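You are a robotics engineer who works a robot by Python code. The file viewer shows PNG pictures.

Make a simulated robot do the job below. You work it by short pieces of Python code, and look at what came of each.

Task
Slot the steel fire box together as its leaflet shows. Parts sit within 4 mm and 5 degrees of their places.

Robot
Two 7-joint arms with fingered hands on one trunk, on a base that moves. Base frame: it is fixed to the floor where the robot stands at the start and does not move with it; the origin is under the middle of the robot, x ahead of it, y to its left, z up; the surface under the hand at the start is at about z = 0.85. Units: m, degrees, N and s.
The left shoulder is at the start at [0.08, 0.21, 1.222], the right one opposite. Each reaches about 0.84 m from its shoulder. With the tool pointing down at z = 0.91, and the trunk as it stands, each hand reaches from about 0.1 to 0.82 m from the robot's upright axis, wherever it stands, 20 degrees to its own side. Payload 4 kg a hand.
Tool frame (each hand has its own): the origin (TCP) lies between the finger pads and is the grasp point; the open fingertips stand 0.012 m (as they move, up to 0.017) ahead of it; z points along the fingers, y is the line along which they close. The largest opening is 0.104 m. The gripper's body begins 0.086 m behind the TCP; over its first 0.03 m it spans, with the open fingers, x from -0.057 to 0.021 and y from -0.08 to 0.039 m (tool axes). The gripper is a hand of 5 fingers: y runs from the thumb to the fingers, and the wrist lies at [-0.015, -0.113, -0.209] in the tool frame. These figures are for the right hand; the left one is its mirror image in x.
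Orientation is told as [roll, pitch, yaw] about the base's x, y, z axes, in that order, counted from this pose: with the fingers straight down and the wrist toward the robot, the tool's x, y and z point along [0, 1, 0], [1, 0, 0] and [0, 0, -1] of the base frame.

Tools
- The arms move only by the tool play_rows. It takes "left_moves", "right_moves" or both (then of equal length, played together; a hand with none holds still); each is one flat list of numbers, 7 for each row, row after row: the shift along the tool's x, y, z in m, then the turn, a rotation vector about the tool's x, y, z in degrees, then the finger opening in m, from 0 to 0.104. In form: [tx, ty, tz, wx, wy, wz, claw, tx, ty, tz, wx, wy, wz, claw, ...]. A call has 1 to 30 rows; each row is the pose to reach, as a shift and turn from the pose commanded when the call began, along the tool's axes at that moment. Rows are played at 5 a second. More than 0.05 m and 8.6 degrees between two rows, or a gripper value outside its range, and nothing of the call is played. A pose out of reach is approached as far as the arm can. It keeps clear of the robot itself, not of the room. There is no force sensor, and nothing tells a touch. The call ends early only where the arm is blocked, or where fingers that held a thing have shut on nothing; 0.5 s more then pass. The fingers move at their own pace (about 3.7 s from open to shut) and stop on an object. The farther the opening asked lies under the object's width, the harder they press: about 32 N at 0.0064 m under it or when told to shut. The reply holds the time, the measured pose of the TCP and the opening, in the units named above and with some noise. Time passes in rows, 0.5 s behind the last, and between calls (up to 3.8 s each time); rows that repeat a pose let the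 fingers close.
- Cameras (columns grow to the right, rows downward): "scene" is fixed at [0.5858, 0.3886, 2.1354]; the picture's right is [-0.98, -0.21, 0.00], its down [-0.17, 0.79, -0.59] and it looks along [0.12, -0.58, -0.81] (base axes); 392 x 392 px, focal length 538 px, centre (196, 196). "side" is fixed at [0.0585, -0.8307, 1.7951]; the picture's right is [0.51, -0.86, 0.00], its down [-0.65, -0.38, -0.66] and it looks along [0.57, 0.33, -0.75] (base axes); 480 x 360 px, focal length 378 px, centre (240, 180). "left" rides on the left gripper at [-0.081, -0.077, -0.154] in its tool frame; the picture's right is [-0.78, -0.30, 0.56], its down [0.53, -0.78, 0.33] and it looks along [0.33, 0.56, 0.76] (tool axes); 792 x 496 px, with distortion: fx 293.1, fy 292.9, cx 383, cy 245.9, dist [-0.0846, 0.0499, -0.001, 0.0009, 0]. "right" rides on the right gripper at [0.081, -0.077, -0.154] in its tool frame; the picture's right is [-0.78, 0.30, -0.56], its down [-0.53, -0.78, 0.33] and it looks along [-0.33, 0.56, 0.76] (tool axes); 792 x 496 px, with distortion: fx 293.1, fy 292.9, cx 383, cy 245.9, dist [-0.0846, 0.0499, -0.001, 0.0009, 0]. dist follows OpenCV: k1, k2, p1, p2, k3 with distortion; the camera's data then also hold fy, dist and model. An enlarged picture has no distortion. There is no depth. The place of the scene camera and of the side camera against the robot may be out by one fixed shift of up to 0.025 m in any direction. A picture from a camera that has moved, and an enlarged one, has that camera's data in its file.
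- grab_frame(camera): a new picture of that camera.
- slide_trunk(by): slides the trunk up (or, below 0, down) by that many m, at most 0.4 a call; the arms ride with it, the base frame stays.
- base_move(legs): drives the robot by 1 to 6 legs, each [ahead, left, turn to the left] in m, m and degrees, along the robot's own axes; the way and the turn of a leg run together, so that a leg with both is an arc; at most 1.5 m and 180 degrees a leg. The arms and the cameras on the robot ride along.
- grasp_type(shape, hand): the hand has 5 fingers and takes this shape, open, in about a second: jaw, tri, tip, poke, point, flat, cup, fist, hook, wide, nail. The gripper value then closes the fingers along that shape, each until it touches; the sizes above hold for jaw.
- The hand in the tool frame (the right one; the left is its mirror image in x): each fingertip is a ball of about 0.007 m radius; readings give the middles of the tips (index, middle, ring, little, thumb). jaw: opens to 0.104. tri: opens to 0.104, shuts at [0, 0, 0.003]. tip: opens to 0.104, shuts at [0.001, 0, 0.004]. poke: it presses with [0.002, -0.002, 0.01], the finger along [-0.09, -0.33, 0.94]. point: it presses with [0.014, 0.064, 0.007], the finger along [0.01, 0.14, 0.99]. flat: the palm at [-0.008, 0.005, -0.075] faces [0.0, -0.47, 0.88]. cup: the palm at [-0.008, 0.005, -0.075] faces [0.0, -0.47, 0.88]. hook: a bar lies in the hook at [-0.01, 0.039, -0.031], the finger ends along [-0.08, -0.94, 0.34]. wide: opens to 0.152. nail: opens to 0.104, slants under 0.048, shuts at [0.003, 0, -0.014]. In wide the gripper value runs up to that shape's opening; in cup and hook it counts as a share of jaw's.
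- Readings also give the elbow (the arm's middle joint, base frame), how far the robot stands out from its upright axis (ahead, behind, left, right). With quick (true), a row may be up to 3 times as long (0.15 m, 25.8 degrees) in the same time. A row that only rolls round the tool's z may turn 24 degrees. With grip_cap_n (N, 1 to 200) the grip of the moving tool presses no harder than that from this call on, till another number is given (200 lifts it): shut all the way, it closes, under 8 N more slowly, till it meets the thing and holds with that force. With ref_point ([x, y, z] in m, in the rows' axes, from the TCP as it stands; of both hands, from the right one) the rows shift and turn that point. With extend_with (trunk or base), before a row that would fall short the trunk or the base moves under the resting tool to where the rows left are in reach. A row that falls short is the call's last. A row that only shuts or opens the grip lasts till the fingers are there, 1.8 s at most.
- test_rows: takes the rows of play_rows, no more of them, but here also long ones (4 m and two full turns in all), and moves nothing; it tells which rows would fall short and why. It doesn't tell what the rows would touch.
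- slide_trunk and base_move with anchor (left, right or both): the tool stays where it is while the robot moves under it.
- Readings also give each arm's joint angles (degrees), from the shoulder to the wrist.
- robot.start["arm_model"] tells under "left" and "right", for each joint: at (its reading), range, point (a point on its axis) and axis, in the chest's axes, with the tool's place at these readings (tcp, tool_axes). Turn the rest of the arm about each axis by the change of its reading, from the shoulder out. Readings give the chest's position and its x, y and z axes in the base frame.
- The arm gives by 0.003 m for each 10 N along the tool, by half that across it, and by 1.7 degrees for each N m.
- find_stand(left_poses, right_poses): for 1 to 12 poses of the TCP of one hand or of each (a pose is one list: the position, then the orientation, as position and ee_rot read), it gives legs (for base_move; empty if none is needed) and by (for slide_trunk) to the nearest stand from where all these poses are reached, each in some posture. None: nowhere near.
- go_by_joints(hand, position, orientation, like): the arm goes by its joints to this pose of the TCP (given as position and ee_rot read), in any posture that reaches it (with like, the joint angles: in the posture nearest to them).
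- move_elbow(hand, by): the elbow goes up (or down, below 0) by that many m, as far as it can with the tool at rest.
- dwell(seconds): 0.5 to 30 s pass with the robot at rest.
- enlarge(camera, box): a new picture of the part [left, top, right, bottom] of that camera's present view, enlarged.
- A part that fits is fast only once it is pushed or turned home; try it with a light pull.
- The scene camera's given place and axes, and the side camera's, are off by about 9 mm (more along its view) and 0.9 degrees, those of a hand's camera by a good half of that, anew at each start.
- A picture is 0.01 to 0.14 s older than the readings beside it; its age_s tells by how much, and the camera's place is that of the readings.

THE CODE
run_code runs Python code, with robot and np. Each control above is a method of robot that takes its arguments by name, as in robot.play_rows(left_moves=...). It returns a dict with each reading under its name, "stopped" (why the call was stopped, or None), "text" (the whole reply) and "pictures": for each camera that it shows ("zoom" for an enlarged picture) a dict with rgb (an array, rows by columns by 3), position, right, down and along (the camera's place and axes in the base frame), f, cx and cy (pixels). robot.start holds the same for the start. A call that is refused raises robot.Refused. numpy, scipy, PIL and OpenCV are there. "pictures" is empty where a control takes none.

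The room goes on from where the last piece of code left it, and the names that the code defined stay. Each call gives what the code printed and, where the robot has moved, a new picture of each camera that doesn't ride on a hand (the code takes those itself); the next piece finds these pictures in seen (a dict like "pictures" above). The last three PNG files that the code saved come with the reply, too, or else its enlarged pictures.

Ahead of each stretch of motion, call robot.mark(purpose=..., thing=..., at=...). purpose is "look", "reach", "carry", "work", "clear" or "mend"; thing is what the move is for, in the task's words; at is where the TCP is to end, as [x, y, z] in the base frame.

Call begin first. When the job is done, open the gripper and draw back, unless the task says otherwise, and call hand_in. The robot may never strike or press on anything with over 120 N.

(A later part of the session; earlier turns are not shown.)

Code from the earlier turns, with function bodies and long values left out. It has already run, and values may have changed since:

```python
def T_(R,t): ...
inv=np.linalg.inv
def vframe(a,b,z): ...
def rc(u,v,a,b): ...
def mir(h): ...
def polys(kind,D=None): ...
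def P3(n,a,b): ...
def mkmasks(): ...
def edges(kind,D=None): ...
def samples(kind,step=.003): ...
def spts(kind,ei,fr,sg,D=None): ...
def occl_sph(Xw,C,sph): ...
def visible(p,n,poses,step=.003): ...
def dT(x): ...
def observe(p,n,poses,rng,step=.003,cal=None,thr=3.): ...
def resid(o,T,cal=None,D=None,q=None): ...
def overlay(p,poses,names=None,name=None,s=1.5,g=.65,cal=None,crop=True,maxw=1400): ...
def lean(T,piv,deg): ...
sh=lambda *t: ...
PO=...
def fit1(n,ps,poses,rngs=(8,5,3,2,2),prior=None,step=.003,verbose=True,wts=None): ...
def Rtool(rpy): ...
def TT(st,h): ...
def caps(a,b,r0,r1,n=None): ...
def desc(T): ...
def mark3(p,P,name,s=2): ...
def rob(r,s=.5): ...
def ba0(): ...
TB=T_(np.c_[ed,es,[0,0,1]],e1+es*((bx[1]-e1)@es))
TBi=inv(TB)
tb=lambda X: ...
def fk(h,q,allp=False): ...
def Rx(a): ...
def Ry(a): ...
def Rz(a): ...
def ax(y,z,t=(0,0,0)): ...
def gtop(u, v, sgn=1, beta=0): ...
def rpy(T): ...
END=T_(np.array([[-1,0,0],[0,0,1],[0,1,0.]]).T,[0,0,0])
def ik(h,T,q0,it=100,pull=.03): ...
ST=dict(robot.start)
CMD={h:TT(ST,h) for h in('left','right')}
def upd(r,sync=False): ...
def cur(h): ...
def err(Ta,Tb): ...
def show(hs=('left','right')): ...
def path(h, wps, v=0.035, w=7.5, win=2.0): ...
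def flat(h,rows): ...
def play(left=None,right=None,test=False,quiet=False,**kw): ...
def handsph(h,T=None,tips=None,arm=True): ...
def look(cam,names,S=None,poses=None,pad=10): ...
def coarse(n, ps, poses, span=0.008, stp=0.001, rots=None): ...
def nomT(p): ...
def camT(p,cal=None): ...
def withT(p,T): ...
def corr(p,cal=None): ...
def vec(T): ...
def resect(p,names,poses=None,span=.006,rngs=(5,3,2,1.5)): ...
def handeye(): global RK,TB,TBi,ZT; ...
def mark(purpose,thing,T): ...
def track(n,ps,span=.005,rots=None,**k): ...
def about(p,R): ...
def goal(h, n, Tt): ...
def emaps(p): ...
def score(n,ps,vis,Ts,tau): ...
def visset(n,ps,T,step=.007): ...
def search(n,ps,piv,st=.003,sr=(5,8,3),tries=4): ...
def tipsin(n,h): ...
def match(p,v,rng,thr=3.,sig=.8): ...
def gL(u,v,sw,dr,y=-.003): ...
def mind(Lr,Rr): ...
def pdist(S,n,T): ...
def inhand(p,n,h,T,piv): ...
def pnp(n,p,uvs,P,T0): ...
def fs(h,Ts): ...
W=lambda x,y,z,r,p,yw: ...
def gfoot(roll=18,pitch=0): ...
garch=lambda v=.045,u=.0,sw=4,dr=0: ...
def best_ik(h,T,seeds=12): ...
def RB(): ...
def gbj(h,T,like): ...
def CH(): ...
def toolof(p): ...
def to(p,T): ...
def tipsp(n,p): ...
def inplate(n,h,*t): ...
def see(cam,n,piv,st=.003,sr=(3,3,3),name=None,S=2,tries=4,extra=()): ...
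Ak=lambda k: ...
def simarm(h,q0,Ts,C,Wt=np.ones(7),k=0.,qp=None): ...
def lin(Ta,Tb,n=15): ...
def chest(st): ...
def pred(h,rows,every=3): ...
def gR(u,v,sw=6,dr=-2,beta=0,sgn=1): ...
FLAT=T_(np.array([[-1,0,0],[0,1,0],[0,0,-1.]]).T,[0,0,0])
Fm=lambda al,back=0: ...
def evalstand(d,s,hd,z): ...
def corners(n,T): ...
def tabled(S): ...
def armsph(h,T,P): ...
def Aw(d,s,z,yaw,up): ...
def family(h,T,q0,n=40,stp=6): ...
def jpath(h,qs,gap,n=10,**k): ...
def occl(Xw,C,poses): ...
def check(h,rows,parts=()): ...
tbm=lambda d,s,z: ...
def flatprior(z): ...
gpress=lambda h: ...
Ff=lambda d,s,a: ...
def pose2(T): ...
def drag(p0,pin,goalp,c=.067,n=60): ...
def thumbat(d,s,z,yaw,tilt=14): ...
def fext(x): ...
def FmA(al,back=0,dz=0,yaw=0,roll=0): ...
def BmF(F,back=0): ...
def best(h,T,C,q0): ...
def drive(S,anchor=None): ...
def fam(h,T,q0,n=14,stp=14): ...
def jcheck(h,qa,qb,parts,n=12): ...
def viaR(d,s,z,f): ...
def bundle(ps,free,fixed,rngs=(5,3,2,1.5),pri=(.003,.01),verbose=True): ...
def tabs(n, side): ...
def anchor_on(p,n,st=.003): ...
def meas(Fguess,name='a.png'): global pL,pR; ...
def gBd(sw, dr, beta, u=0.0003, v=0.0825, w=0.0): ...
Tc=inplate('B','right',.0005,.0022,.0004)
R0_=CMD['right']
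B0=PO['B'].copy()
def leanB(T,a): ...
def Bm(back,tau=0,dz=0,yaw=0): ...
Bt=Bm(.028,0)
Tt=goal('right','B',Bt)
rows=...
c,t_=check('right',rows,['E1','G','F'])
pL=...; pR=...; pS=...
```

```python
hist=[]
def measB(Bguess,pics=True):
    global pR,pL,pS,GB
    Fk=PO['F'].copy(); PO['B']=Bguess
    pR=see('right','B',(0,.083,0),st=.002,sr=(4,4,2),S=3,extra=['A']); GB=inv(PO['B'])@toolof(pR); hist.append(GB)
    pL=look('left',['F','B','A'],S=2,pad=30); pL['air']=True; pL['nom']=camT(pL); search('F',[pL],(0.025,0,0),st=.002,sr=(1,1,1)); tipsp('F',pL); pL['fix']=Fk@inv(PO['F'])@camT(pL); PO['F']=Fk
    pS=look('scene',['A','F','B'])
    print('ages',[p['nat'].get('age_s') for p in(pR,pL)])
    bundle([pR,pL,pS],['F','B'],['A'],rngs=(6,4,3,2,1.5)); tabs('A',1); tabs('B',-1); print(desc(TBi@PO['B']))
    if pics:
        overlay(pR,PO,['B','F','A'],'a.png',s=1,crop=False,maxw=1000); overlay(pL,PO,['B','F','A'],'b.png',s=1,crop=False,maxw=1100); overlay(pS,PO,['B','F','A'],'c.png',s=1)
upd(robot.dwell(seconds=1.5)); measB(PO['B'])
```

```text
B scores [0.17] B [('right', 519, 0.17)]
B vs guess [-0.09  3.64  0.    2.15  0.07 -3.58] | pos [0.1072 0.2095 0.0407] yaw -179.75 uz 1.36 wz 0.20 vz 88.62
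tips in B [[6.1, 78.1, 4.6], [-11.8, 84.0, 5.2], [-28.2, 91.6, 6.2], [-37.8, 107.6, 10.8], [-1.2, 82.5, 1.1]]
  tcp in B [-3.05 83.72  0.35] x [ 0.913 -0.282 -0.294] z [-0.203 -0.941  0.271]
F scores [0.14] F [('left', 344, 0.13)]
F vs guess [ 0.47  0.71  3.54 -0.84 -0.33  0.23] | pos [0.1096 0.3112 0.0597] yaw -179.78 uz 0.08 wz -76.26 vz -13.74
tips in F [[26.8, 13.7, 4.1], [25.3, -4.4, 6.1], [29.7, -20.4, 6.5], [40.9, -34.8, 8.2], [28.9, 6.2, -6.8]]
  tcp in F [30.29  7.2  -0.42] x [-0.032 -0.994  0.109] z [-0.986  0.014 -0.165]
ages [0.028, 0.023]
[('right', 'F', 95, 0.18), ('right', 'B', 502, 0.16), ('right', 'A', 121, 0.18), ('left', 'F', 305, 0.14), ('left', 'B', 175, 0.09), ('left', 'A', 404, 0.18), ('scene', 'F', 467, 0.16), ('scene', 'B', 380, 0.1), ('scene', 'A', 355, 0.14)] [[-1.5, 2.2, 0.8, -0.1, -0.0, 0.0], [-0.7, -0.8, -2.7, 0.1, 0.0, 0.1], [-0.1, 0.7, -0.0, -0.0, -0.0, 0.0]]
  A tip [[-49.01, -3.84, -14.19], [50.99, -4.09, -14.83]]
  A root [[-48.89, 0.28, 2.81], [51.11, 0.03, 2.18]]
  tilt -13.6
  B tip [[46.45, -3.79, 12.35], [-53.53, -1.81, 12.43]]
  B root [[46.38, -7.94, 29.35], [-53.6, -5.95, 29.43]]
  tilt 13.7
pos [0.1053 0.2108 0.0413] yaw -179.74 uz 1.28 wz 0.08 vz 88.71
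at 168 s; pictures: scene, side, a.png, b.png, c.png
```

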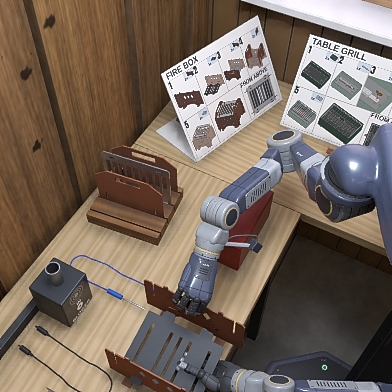

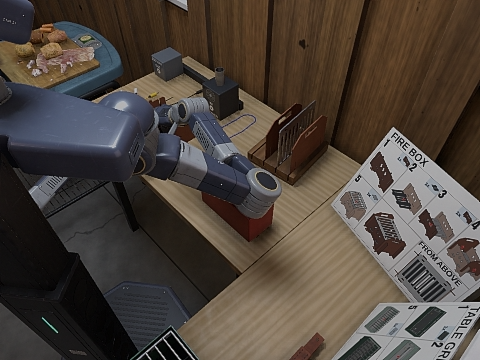

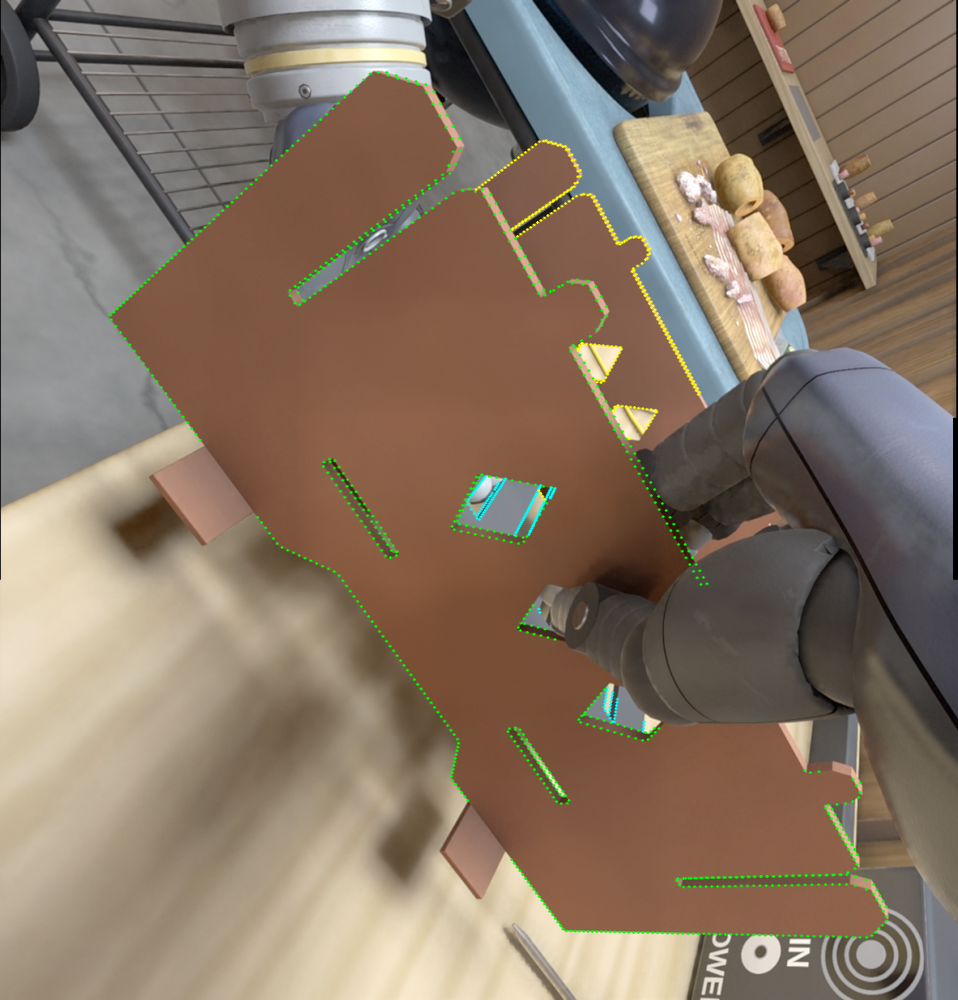

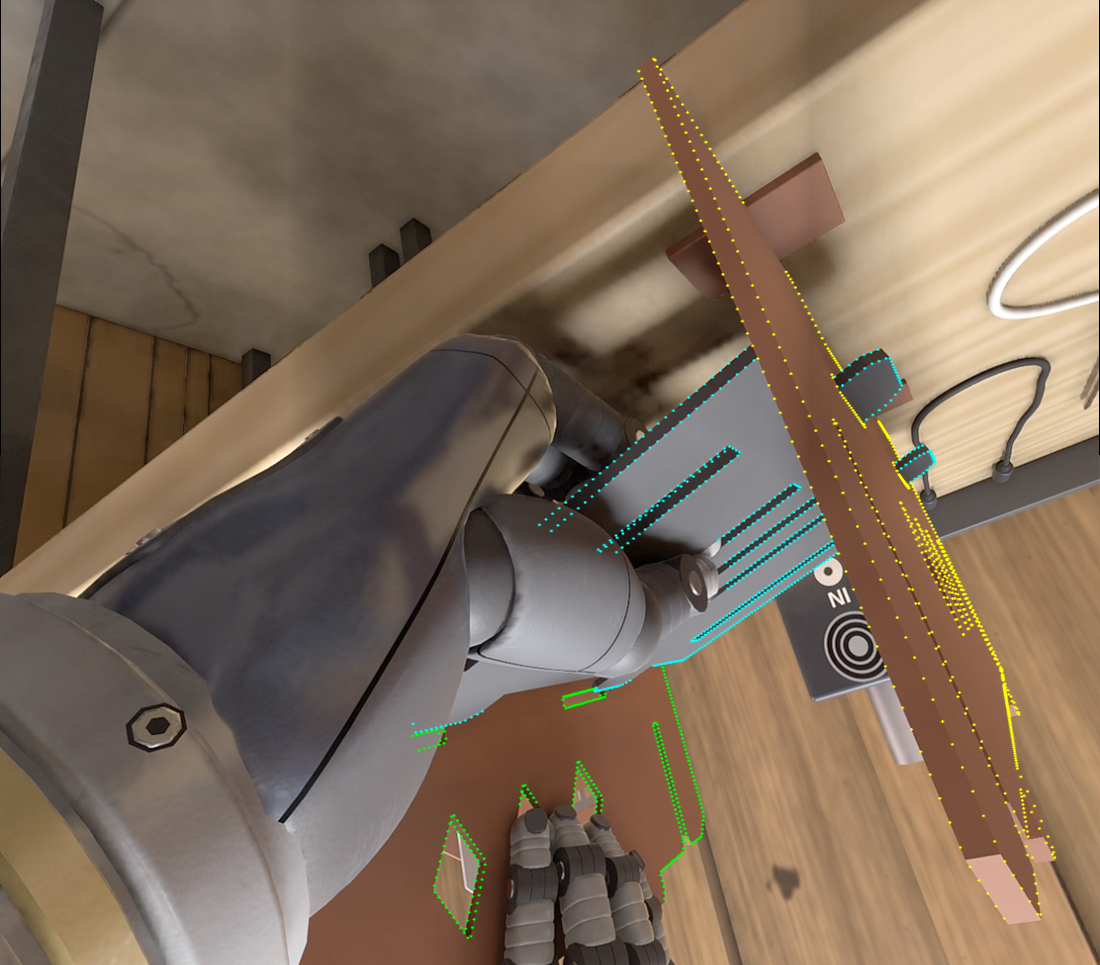

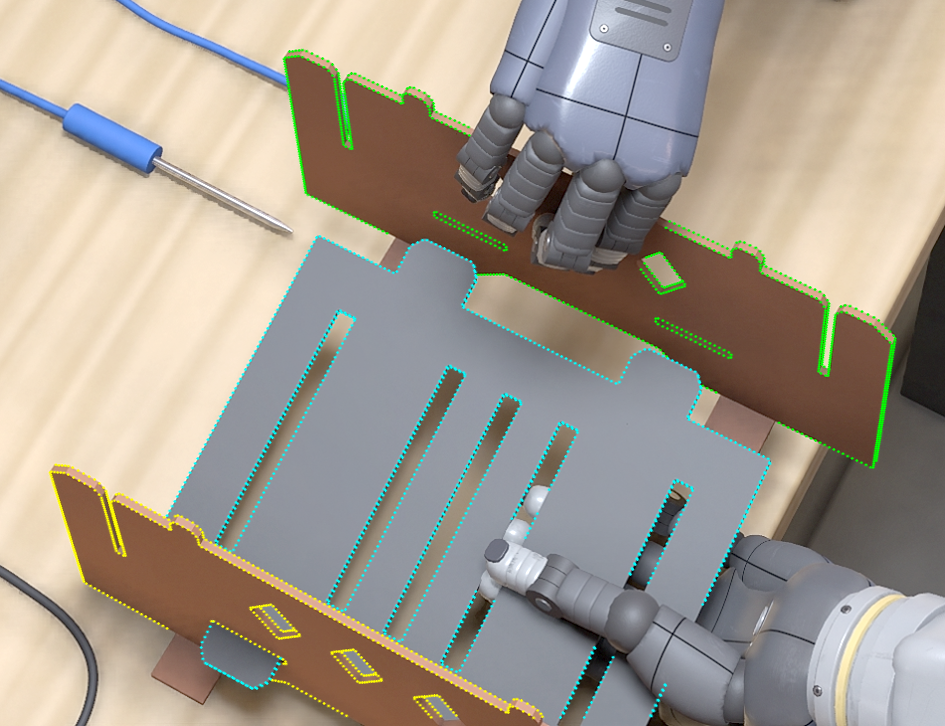

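```python
Bt=Bm(.0185,0,dz=-.0007); Tt=goal('right','B',Bt)
rows=path('right',[(Tt,0,.002)],win=3); mark('carry','second side plate',Tt); play(right=rows); measB(Bt)
```

```text
t 169.8 stopped None chest [0.2469, -0.1867, 1.2549] [0.2464, -0.185, 24.1]
right tb [0.1107 0.2207 0.1232] rot [-16.5, -11.2, 95.8] gap 0.0 err [ 0.5 -0.5 -0.6  0.3  0.2 -0. ] q [78.8, 59.9, -97.2, 117.4, 76.5, -49.5, -42.5] elb [ 0.07 -0.23  0.25]
B scores [0.12] B [('right', 495, 0.15)]
B vs guess [-1.13 -1.76 -1.   -0.64  0.64  1.51] | pos [0.1084 0.2178 0.0376] yaw -178.19 uz 0.80 wz -0.63 vz 88.98
tips in B [[5.7, 78.2, 5.1], [-12.2, 84.2, 5.1], [-29.5, 91.4, 6.5], [-38.2, 108.0, 9.7], [-1.5, 82.6, 1.3]]
  tcp in B [-3.3  83.79  0.47] x [ 0.919 -0.29  -0.265] z [-0.215 -0.936  0.278]
F scores [0.16] F [('left', 342, 0.13)]
F vs guess [ 0.42  0.6   2.95 -0.06 -0.04 -0.09] | pos [0.1095 0.3112 0.0597] yaw -179.78 uz 0.11 wz -76.30 vz -13.70
tips in F [[26.8, 13.8, 4.1], [25.3, -4.4, 6.1], [29.7, -20.4, 6.5], [40.9, -34.8, 8.2], [28.9, 6.2, -6.7]]
  tcp in F [30.29  7.22 -0.41] x [-0.032 -0.994  0.108] z [-0.986  0.014 -0.165]
ages [0.05, 0.045]
[('right', 'F', 93, 0.24), ('right', 'B', 486, 0.17), ('right', 'A', 128, 0.16), ('left', 'F', 305, 0.15), ('left', 'B', 164, 0.07), ('left', 'A', 411, 0.22), ('scene', 'F', 467, 0.19), ('scene', 'B', 376, 0.15), ('scene', 'A', 354, 0.15)] [[-0.0, 1.1, 0.8, -0.2, -0.1, 0.0], [-0.8, -0.7, -2.7, 0.1, -0.0, 0.1], [1.0, -0.6, 0.8, 0.0, 0.0, -0.0]]
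  A tip [[-49.22, -3.7, -14.23], [50.78, -3.96, -14.9]]
  A root [[-49.09, 0.41, 2.78], [50.9, 0.16, 2.11]]
  tilt -13.6
  B tip [[49.4, -0.08, 5.46], [-50.56, 0.72, 2.87]]
  B root [[48.93, -3.96, 22.51], [-51.04, -3.15, 19.93]]
  tilt 12.8
pos [0.1086 0.2184 0.0383] yaw -178.19 uz 0.63 wz -0.80 vz 88.98
at 170 s; pictures: scene, side, a.png, b.png, c.png
```

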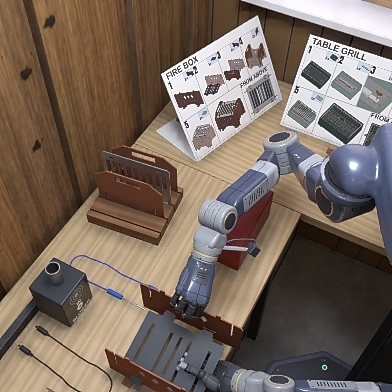

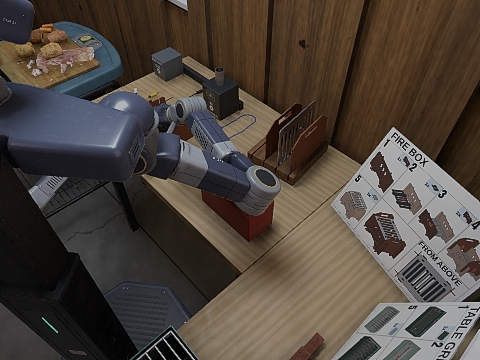

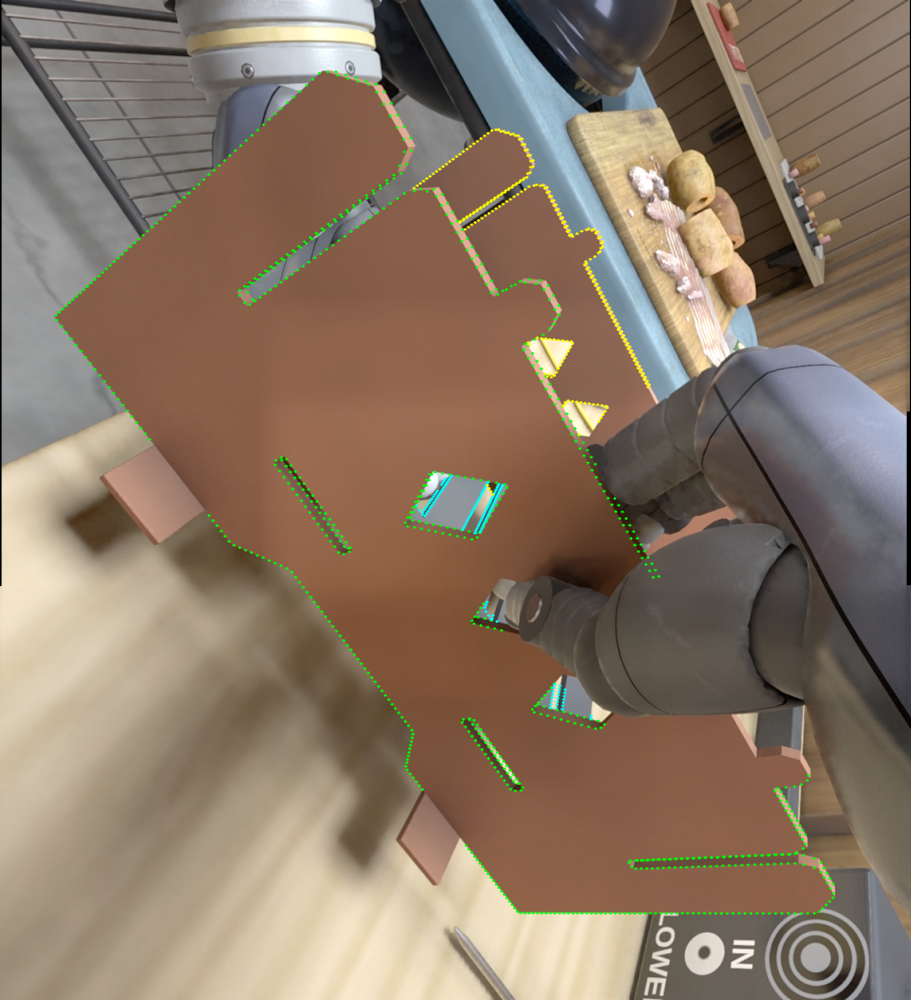

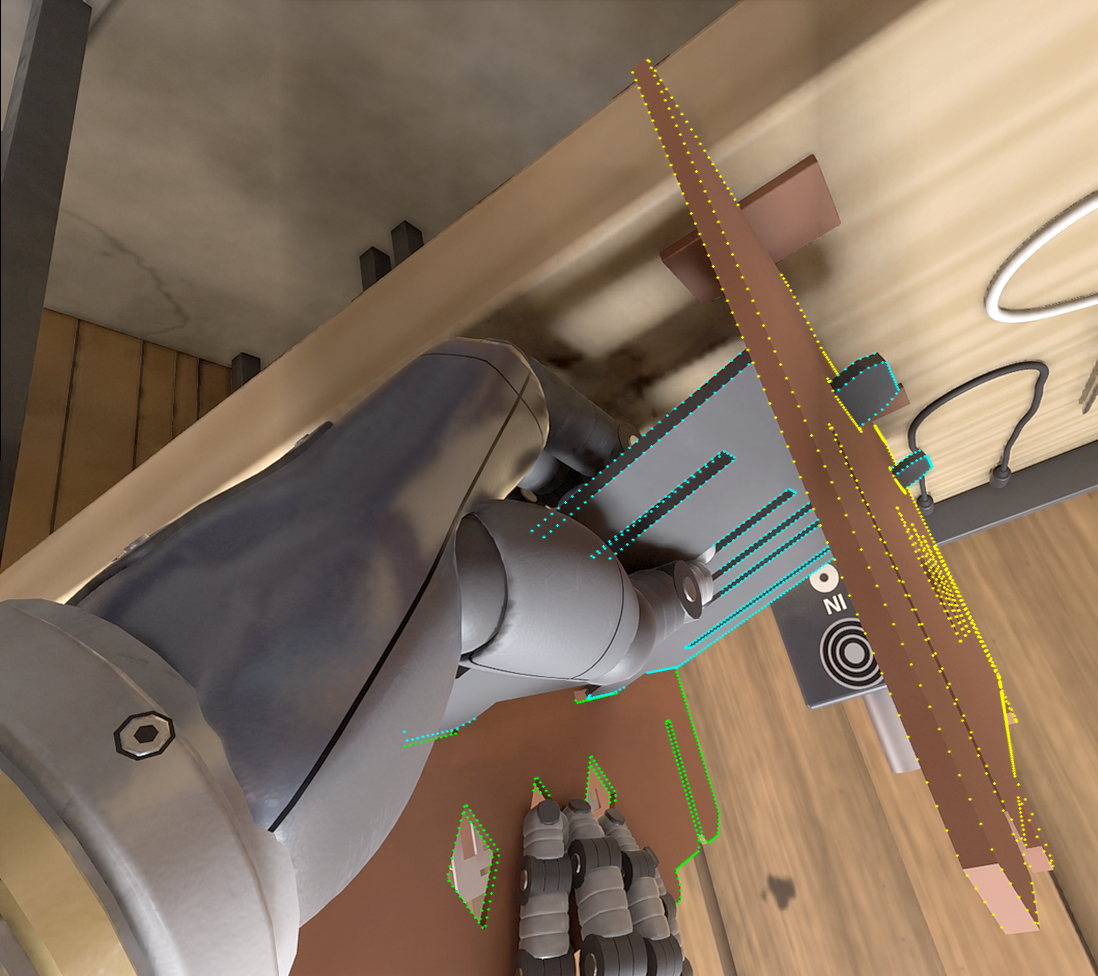

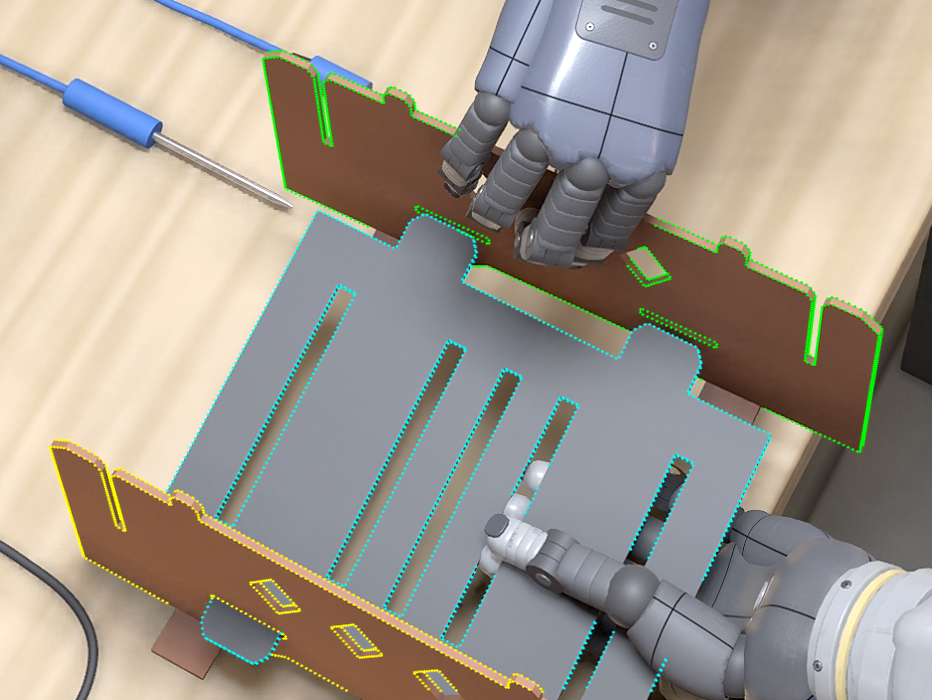

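```python
Gc=inv(CMD['right'])@PO['B']
B1=tbm(.0003,.001,.0003)@PO['B']@about((0,.0395,0),Rz(-.4)); B2=tbm(0,.0062,0)@B1
rows=path('right',[(goal('right','B',B1),0,.001),(goal('right','B',B2),0,.0015)],win=1.5); mark('work','second side plate',rows[-1][0]); play(right=rows); measB(B2)
```

```text
t 171.4 stopped None chest [0.2468, -0.1866, 1.2549] [0.2464, -0.185, 24.1]
right tb [0.1111 0.2299 0.1242] rot [-16.8, -10.7, 95.9] gap 0.0 err [ 0.9  1.5  0.1 -0.1  0.2  0. ] q [76.7, 59.9, -96.6, 117.0, 74.6, -49.5, -40.6] elb [ 0.08 -0.22  0.25]
B scores [0.15] B [('right', 464, 0.17)]
B vs guess [ 0.98 -2.14 -0.58 -0.91  0.12  1.53] | pos [0.1102 0.2235 0.038 ] yaw -176.66 uz 0.39 wz -1.70 vz 88.26
tips in B [[5.4, 77.9, 6.1], [-12.6, 84.3, 5.0], [-29.7, 92.2, 5.9], [-38.7, 108.3, 8.6], [-1.1, 81.9, 1.1]]
  tcp in B [-3.6  83.82  0.67] x [ 0.925 -0.297 -0.236] z [-0.226 -0.931  0.285]
F scores [0.17] F [('left', 333, 0.14)]
F vs guess [ 0.6   0.7   3.11 -0.34 -0.11 -0.13] | pos [0.1095 0.3113 0.06  ] yaw -179.80 uz 0.05 wz -76.04 vz -13.96
tips in F [[26.8, 13.8, 4.1], [25.3, -4.4, 6.2], [28.9, -20.1, 6.0], [40.9, -34.8, 8.4], [28.9, 6.1, -6.7]]
  tcp in F [30.28  7.19 -0.39] x [-0.033 -0.993  0.112] z [-0.986  0.014 -0.165]
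ages [0.022, 0.05]
[('right', 'F', 125, 0.21), ('right', 'B', 446, 0.17), ('right', 'A', 144, 0.23), ('left', 'F', 307, 0.16), ('left', 'B', 165, 0.19), ('left', 'A', 411, 0.29), ('scene', 'F', 448, 0.17), ('scene', 'B', 370, 0.16), ('scene', 'A', 354, 0.19)] [[-1.5, 1.1, 0.5, -0.1, -0.1, -0.0], [-1.1, -0.6, -2.9, 0.1, -0.1, 0.0], [-2.8, 1.9, -0.7, -0.1, -0.1, 0.1]]
  A tip [[-49.04, -4.07, -14.11], [50.96, -4.05, -14.8]]
  A root [[-48.92, 0.11, 2.89], [51.08, 0.12, 2.19]]
  tilt -13.8
  B tip [[49.5, 0.16, 0.58], [-50.36, 0.4, -4.61]]
  B root [[48.6, -3.5, 17.67], [-51.26, -3.26, 12.48]]
  tilt 12.1
pos [0.109  0.224  0.0386] yaw -176.69 uz 0.22 wz -1.75 vz 88.23
at 171 s; pictures: scene, side, a.png, b.png, c.png
```

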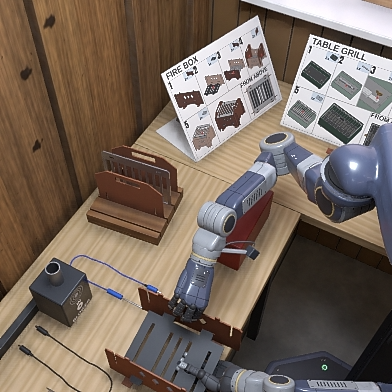

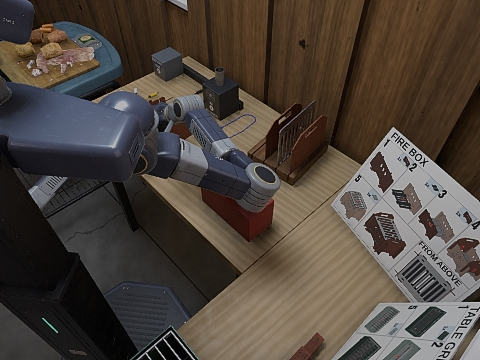

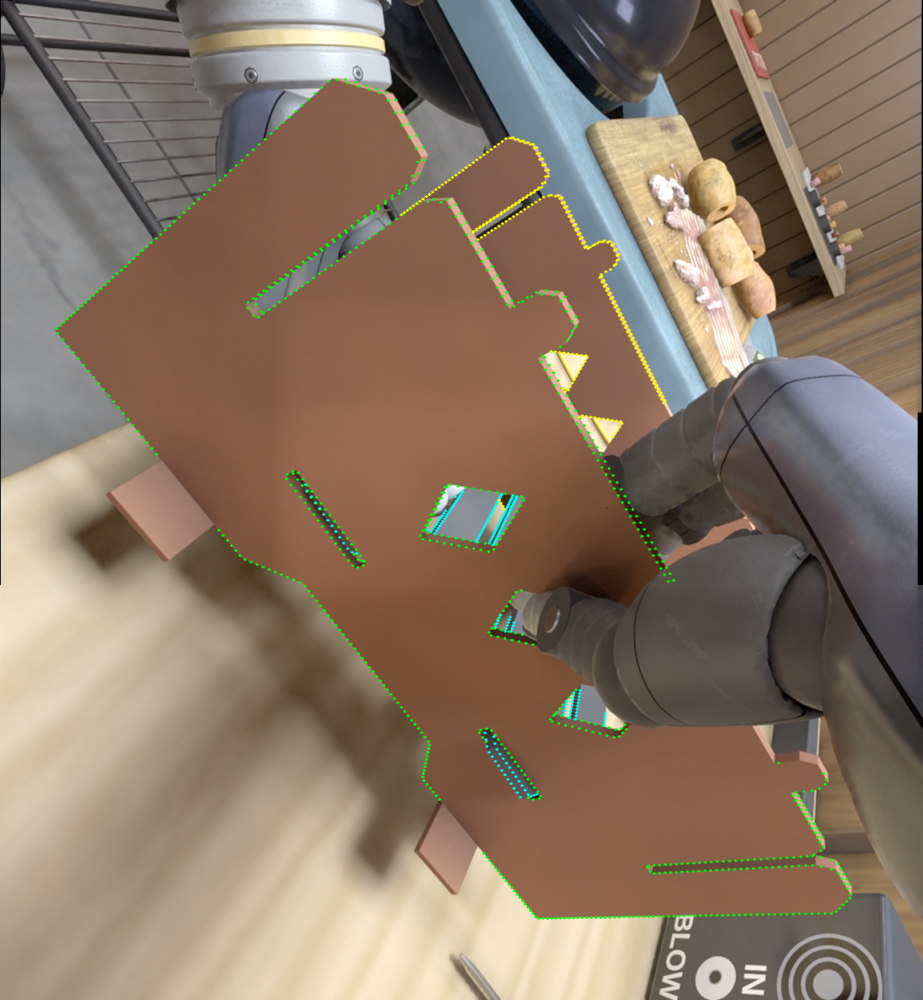

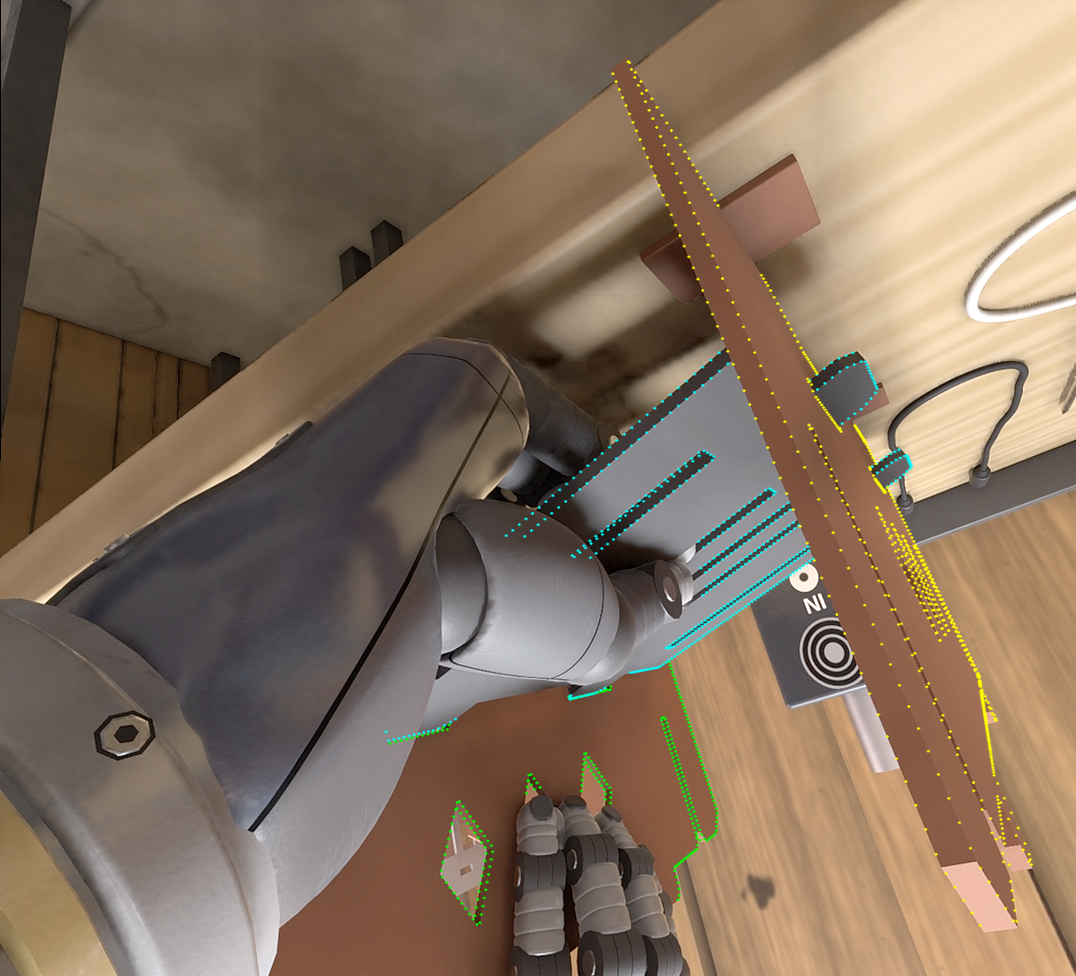

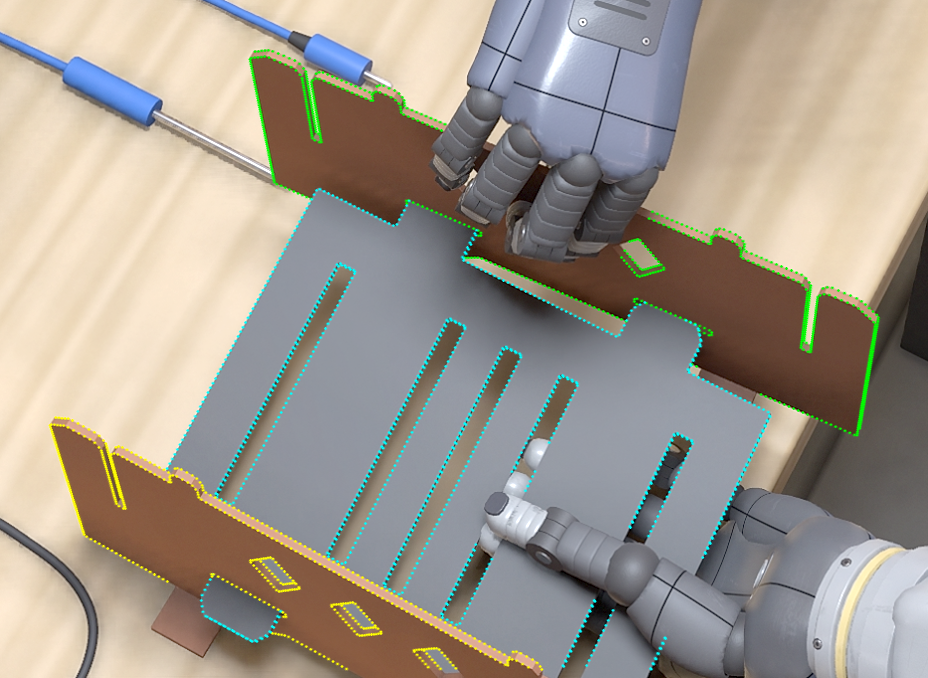

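```python
Bt=Bm(.0,3.5,yaw=.8); Tt=goal('right','B',Bt)
rows=path('right',[(Tt,0,.0022)],win=1.5); mark('work','second side plate',Tt); play(right=rows); measB(Bt)
```

```text
t 173.4 stopped None chest [0.2469, -0.1866, 1.2549] [0.2464, -0.185, 24.1]
right tb [0.1123 0.2423 0.1216] rot [-16.5, -9.3, 93.6] gap 0.0 err [ 1.5 -0.1  0.8  0.2  0.1 -0. ] q [72.2, 59.5, -95.7, 116.4, 68.2, -50.3, -32.6] elb [ 0.1  -0.21  0.25]
B scores [0.14] B [('right', 427, 0.17)]
B vs guess [ 1.87  0.01  0.8   0.27 -0.08 -0.73] | pos [0.1113 0.2354 0.0362] yaw -179.61 uz 0.10 wz -3.23 vz 86.77
tips in B [[3.9, 78.1, 6.2], [-11.8, 82.7, 5.3], [-29.1, 91.9, 5.9], [-38.1, 108.0, 8.6], [-1.5, 82.4, 1.3]]
  tcp in B [-3.   83.61  0.3 ] x [ 0.923 -0.295 -0.246] z [-0.221 -0.932  0.288]
F scores [0.14] F [('left', 318, 0.14)]
F vs guess [ 0.52  0.59  3.05 -0.07  0.18 -0.03] | pos [0.1096 0.3112 0.06  ] yaw -179.69 uz 0.18 wz -76.11 vz -13.89
tips in F [[27.0, 12.6, 4.5], [25.9, -1.8, 5.2], [29.0, -19.0, 5.8], [41.1, -34.5, 8.7], [29.0, 6.4, -6.4]]
  tcp in F [30.35  7.45 -0.06] x [-0.03  -0.993  0.111] z [-0.986  0.011 -0.166]
ages [0.028, 0.023]
[('right', 'F', 139, 0.17), ('right', 'B', 426, 0.17), ('right', 'A', 145, 0.21), ('left', 'F', 289, 0.16), ('left', 'B', 153, 0.14), ('left', 'A', 411, 0.25), ('scene', 'F', 417, 0.23), ('scene', 'B', 343, 0.17), ('scene', 'A', 353, 0.17)] [[-0.5, 0.4, -0.8, 0.0, -0.1, 0.0], [-1.1, -0.7, -2.8, 0.1, 0.0, 0.0], [-0.0, 0.9, -1.2, -0.1, -0.0, -0.0]]
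  A tip [[-48.93, -4.01, -13.8], [51.06, -4.28, -14.65]]
  A root [[-48.78, 0.15, 3.2], [51.22, -0.12, 2.35]]
  tilt -13.7
  B tip [[50.91, 2.3, -15.23], [-49.09, 2.09, -15.18]]
  B root [[50.93, -0.93, 1.97], [-49.07, -1.14, 2.02]]
  tilt 10.6
pos [0.1109 0.2359 0.0357] yaw -179.59 uz 0.04 wz -3.13 vz 86.87
at 173 s; pictures: scene, side, a.png, b.png, c.png
```

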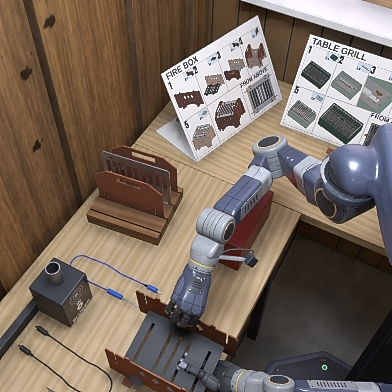

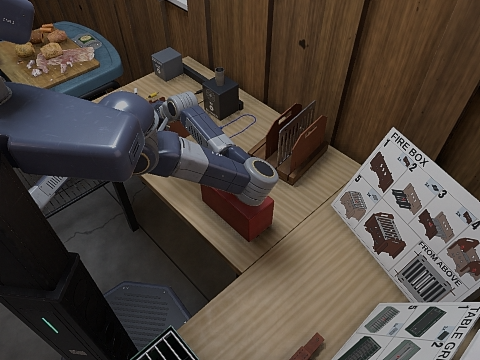

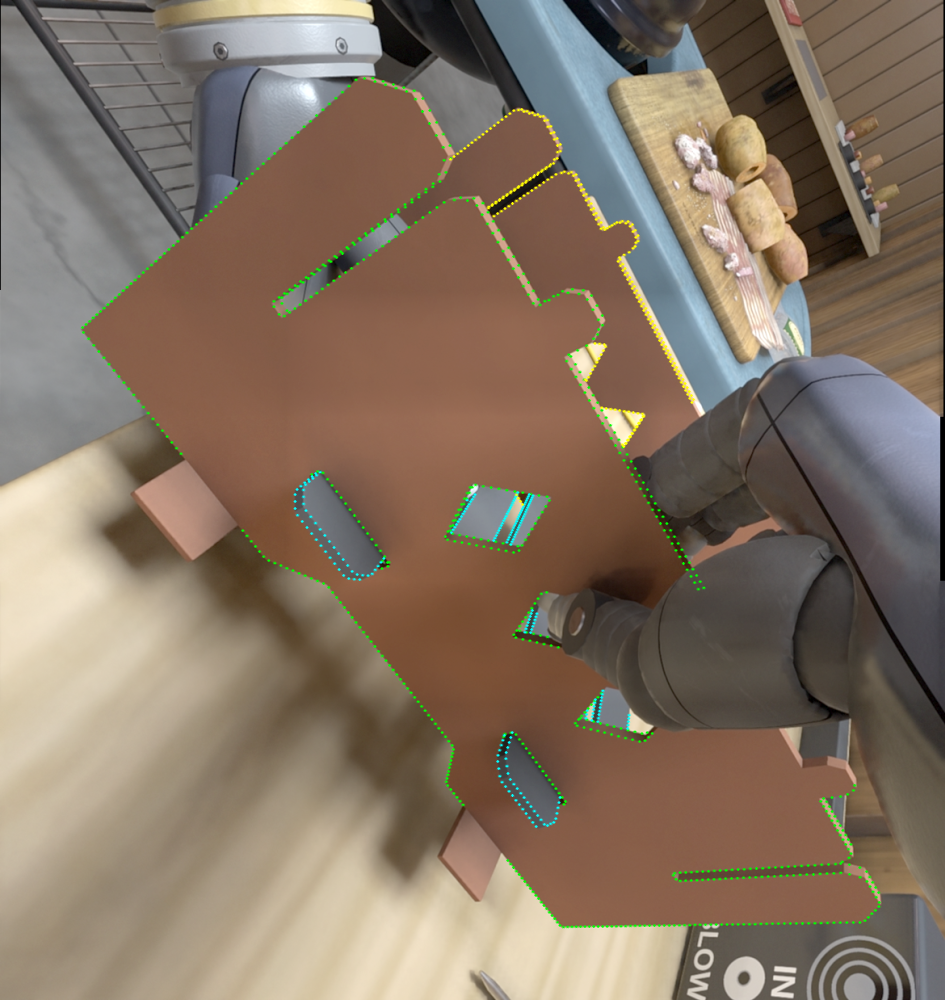

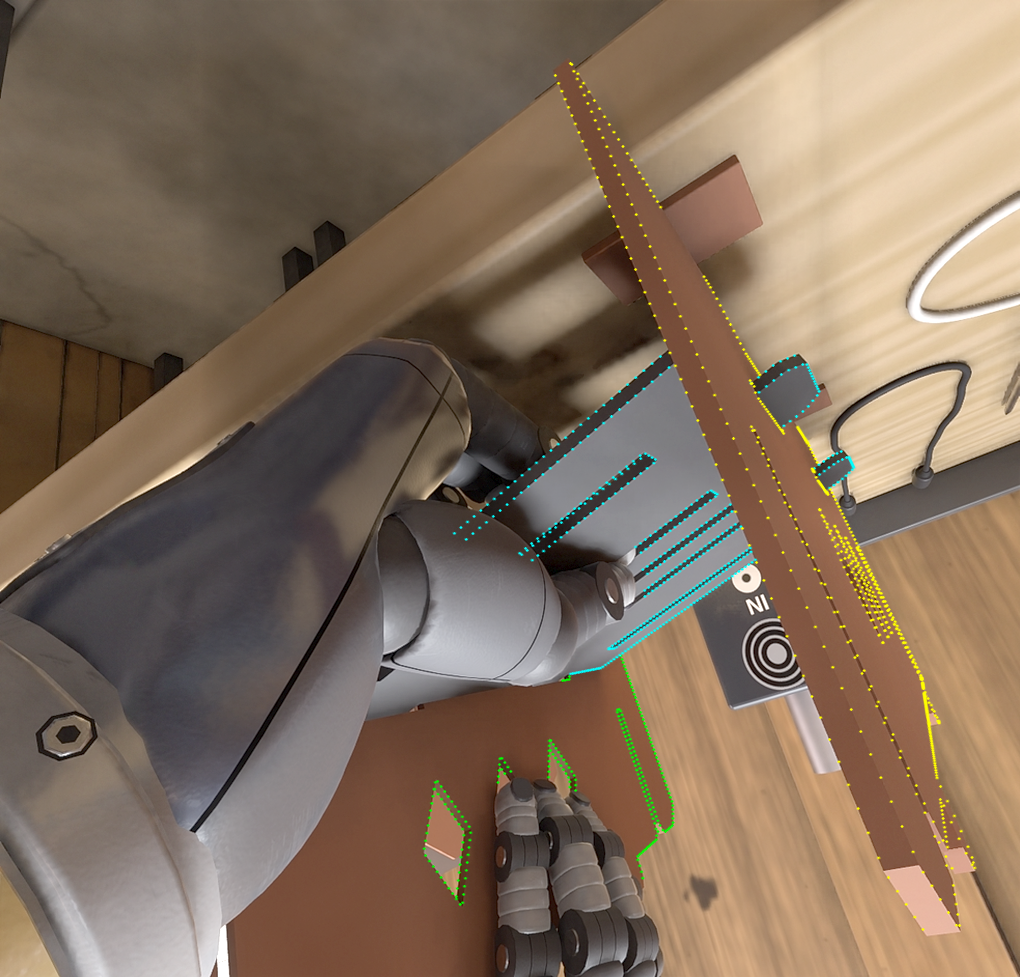

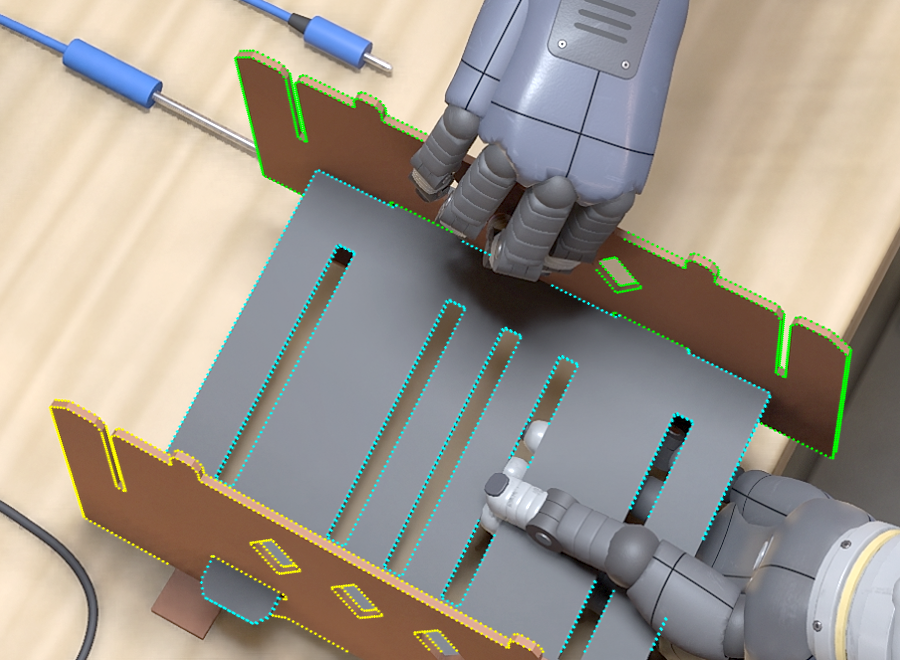

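```python
Fk=PO['F'].copy()
w1=to(pL,Fk@gL(.0275,.0075,4,3,y=0)); w2=to(pL,Fk@gL(.125,.006,3,1,y=0)); w3=tbm(-.05,.005,.012)@w2
rows=[(CMD['left'],.016)]*2+[(T,.016) for T,g_ in path('left',[(w1,.016,None,3),(w2,.016,.02),(w3,.016)])]
c,t_=check('left',rows,['A','B'])
if 'every row' in t_:
    mark('clear','floor plate',w3); play(left=rows); measB(PO['B'])
```

```text
left elbow [[-0.41, 0.17, 0.12], [-0.41, 0.18, 0.12], [-0.42, 0.14, 0.14], [-0.46, 0.09, 0.18], [-0.46, 0.08, 0.18]] q end [ 30. -40. -21. 123.  39. -63. 118.] min marg [ 62.  26.  86.  24. 125.  52.  25.] err 0.0000
14 rows; table/side/box/grill [0.004 0.329 0.257 0.284] other arm 0.054 {'A': np.float64(0.045), 'B': np.float64(0.014)} every row is in reach
t 177.5 stopped None chest [0.2466, -0.1858, 1.2556] [0.2464, -0.185, 24.1]
left tb [-0.0691  0.3186  0.0674] rot [94.4, 79.5, -100.4] gap 0.0167 err [-0.6 -1.1 -0.7  0.2  0.   0. ] q [22.6, -39.0, -17.3, 123.7, 40.0, -59.5, 121.6] elb [-0.48  0.1   0.18]
B scores [0.17] B [('right', 389, 0.17)]
B vs guess [-0.04 -0.73 -1.73 -0.15  0.19  0.3 ] | pos [0.1109 0.2351 0.034 ] yaw -179.29 uz 0.23 wz -3.28 vz 86.71
tips in B [[5.9, 78.0, 4.9], [-12.1, 83.1, 5.6], [-29.4, 92.3, 6.0], [-38.3, 108.4, 8.7], [-1.8, 82.7, 1.7]]
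  tcp in B [-3.25 83.92  0.69] x [ 0.924 -0.297 -0.239] z [-0.225 -0.931  0.287]
F scores [0.1] F [('left', 500, 0.14)]
F vs guess [ 0.3   1.98  2.15  0.55 -0.19 -0.49] | pos [0.1097 0.3123 0.0589] yaw 179.94 uz -0.04 wz -76.80 vz -13.20
tips in F [[174.1, 11.9, 1.0], [174.0, -4.3, 1.7], [177.9, -22.3, 2.0], [189.2, -36.7, 5.7], [175.2, 4.2, -29.4]]
  tcp in F [178.34   5.11 -13.85] x [-0.007 -0.999  0.049] z [-1.     0.006 -0.017]
ages [0.041, 0.036]
[('right', 'F', 149, 0.17), ('right', 'B', 405, 0.18), ('right', 'A', 152, 0.25), ('left', 'F', 504, 0.14), ('left', 'B', 264, 0.09), ('left', 'A', 395, 0.2), ('scene', 'F', 478, 0.21), ('scene', 'B', 347, 0.09), ('scene', 'A', 354, 0.14)] [[-0.8, 0.6, 0.9, -0.1, 0.0, 0.0], [-1.1, -0.8, -2.7, -0.1, 0.1, -0.0], [0.4, -0.2, 0.3, 0.0, 0.0, -0.0]]
  A tip [[-48.48, -4.34, -15.14], [51.52, -4.39, -15.12]]
  A root [[-48.48, -0.31, 1.88], [51.52, -0.35, 1.91]]
  tilt -13.3
  B tip [[51.34, 1.61, -13.45], [-48.65, 1.85, -14.83]]
  B root [[51.09, -1.42, 3.78], [-48.9, -1.18, 2.4]]
  tilt 10.0
pos [0.11   0.2352 0.0347] yaw -179.29 uz 0.21 wz -3.37 vz 86.63
at 178 s; pictures: scene, side, a.png, b.png, c.png
```

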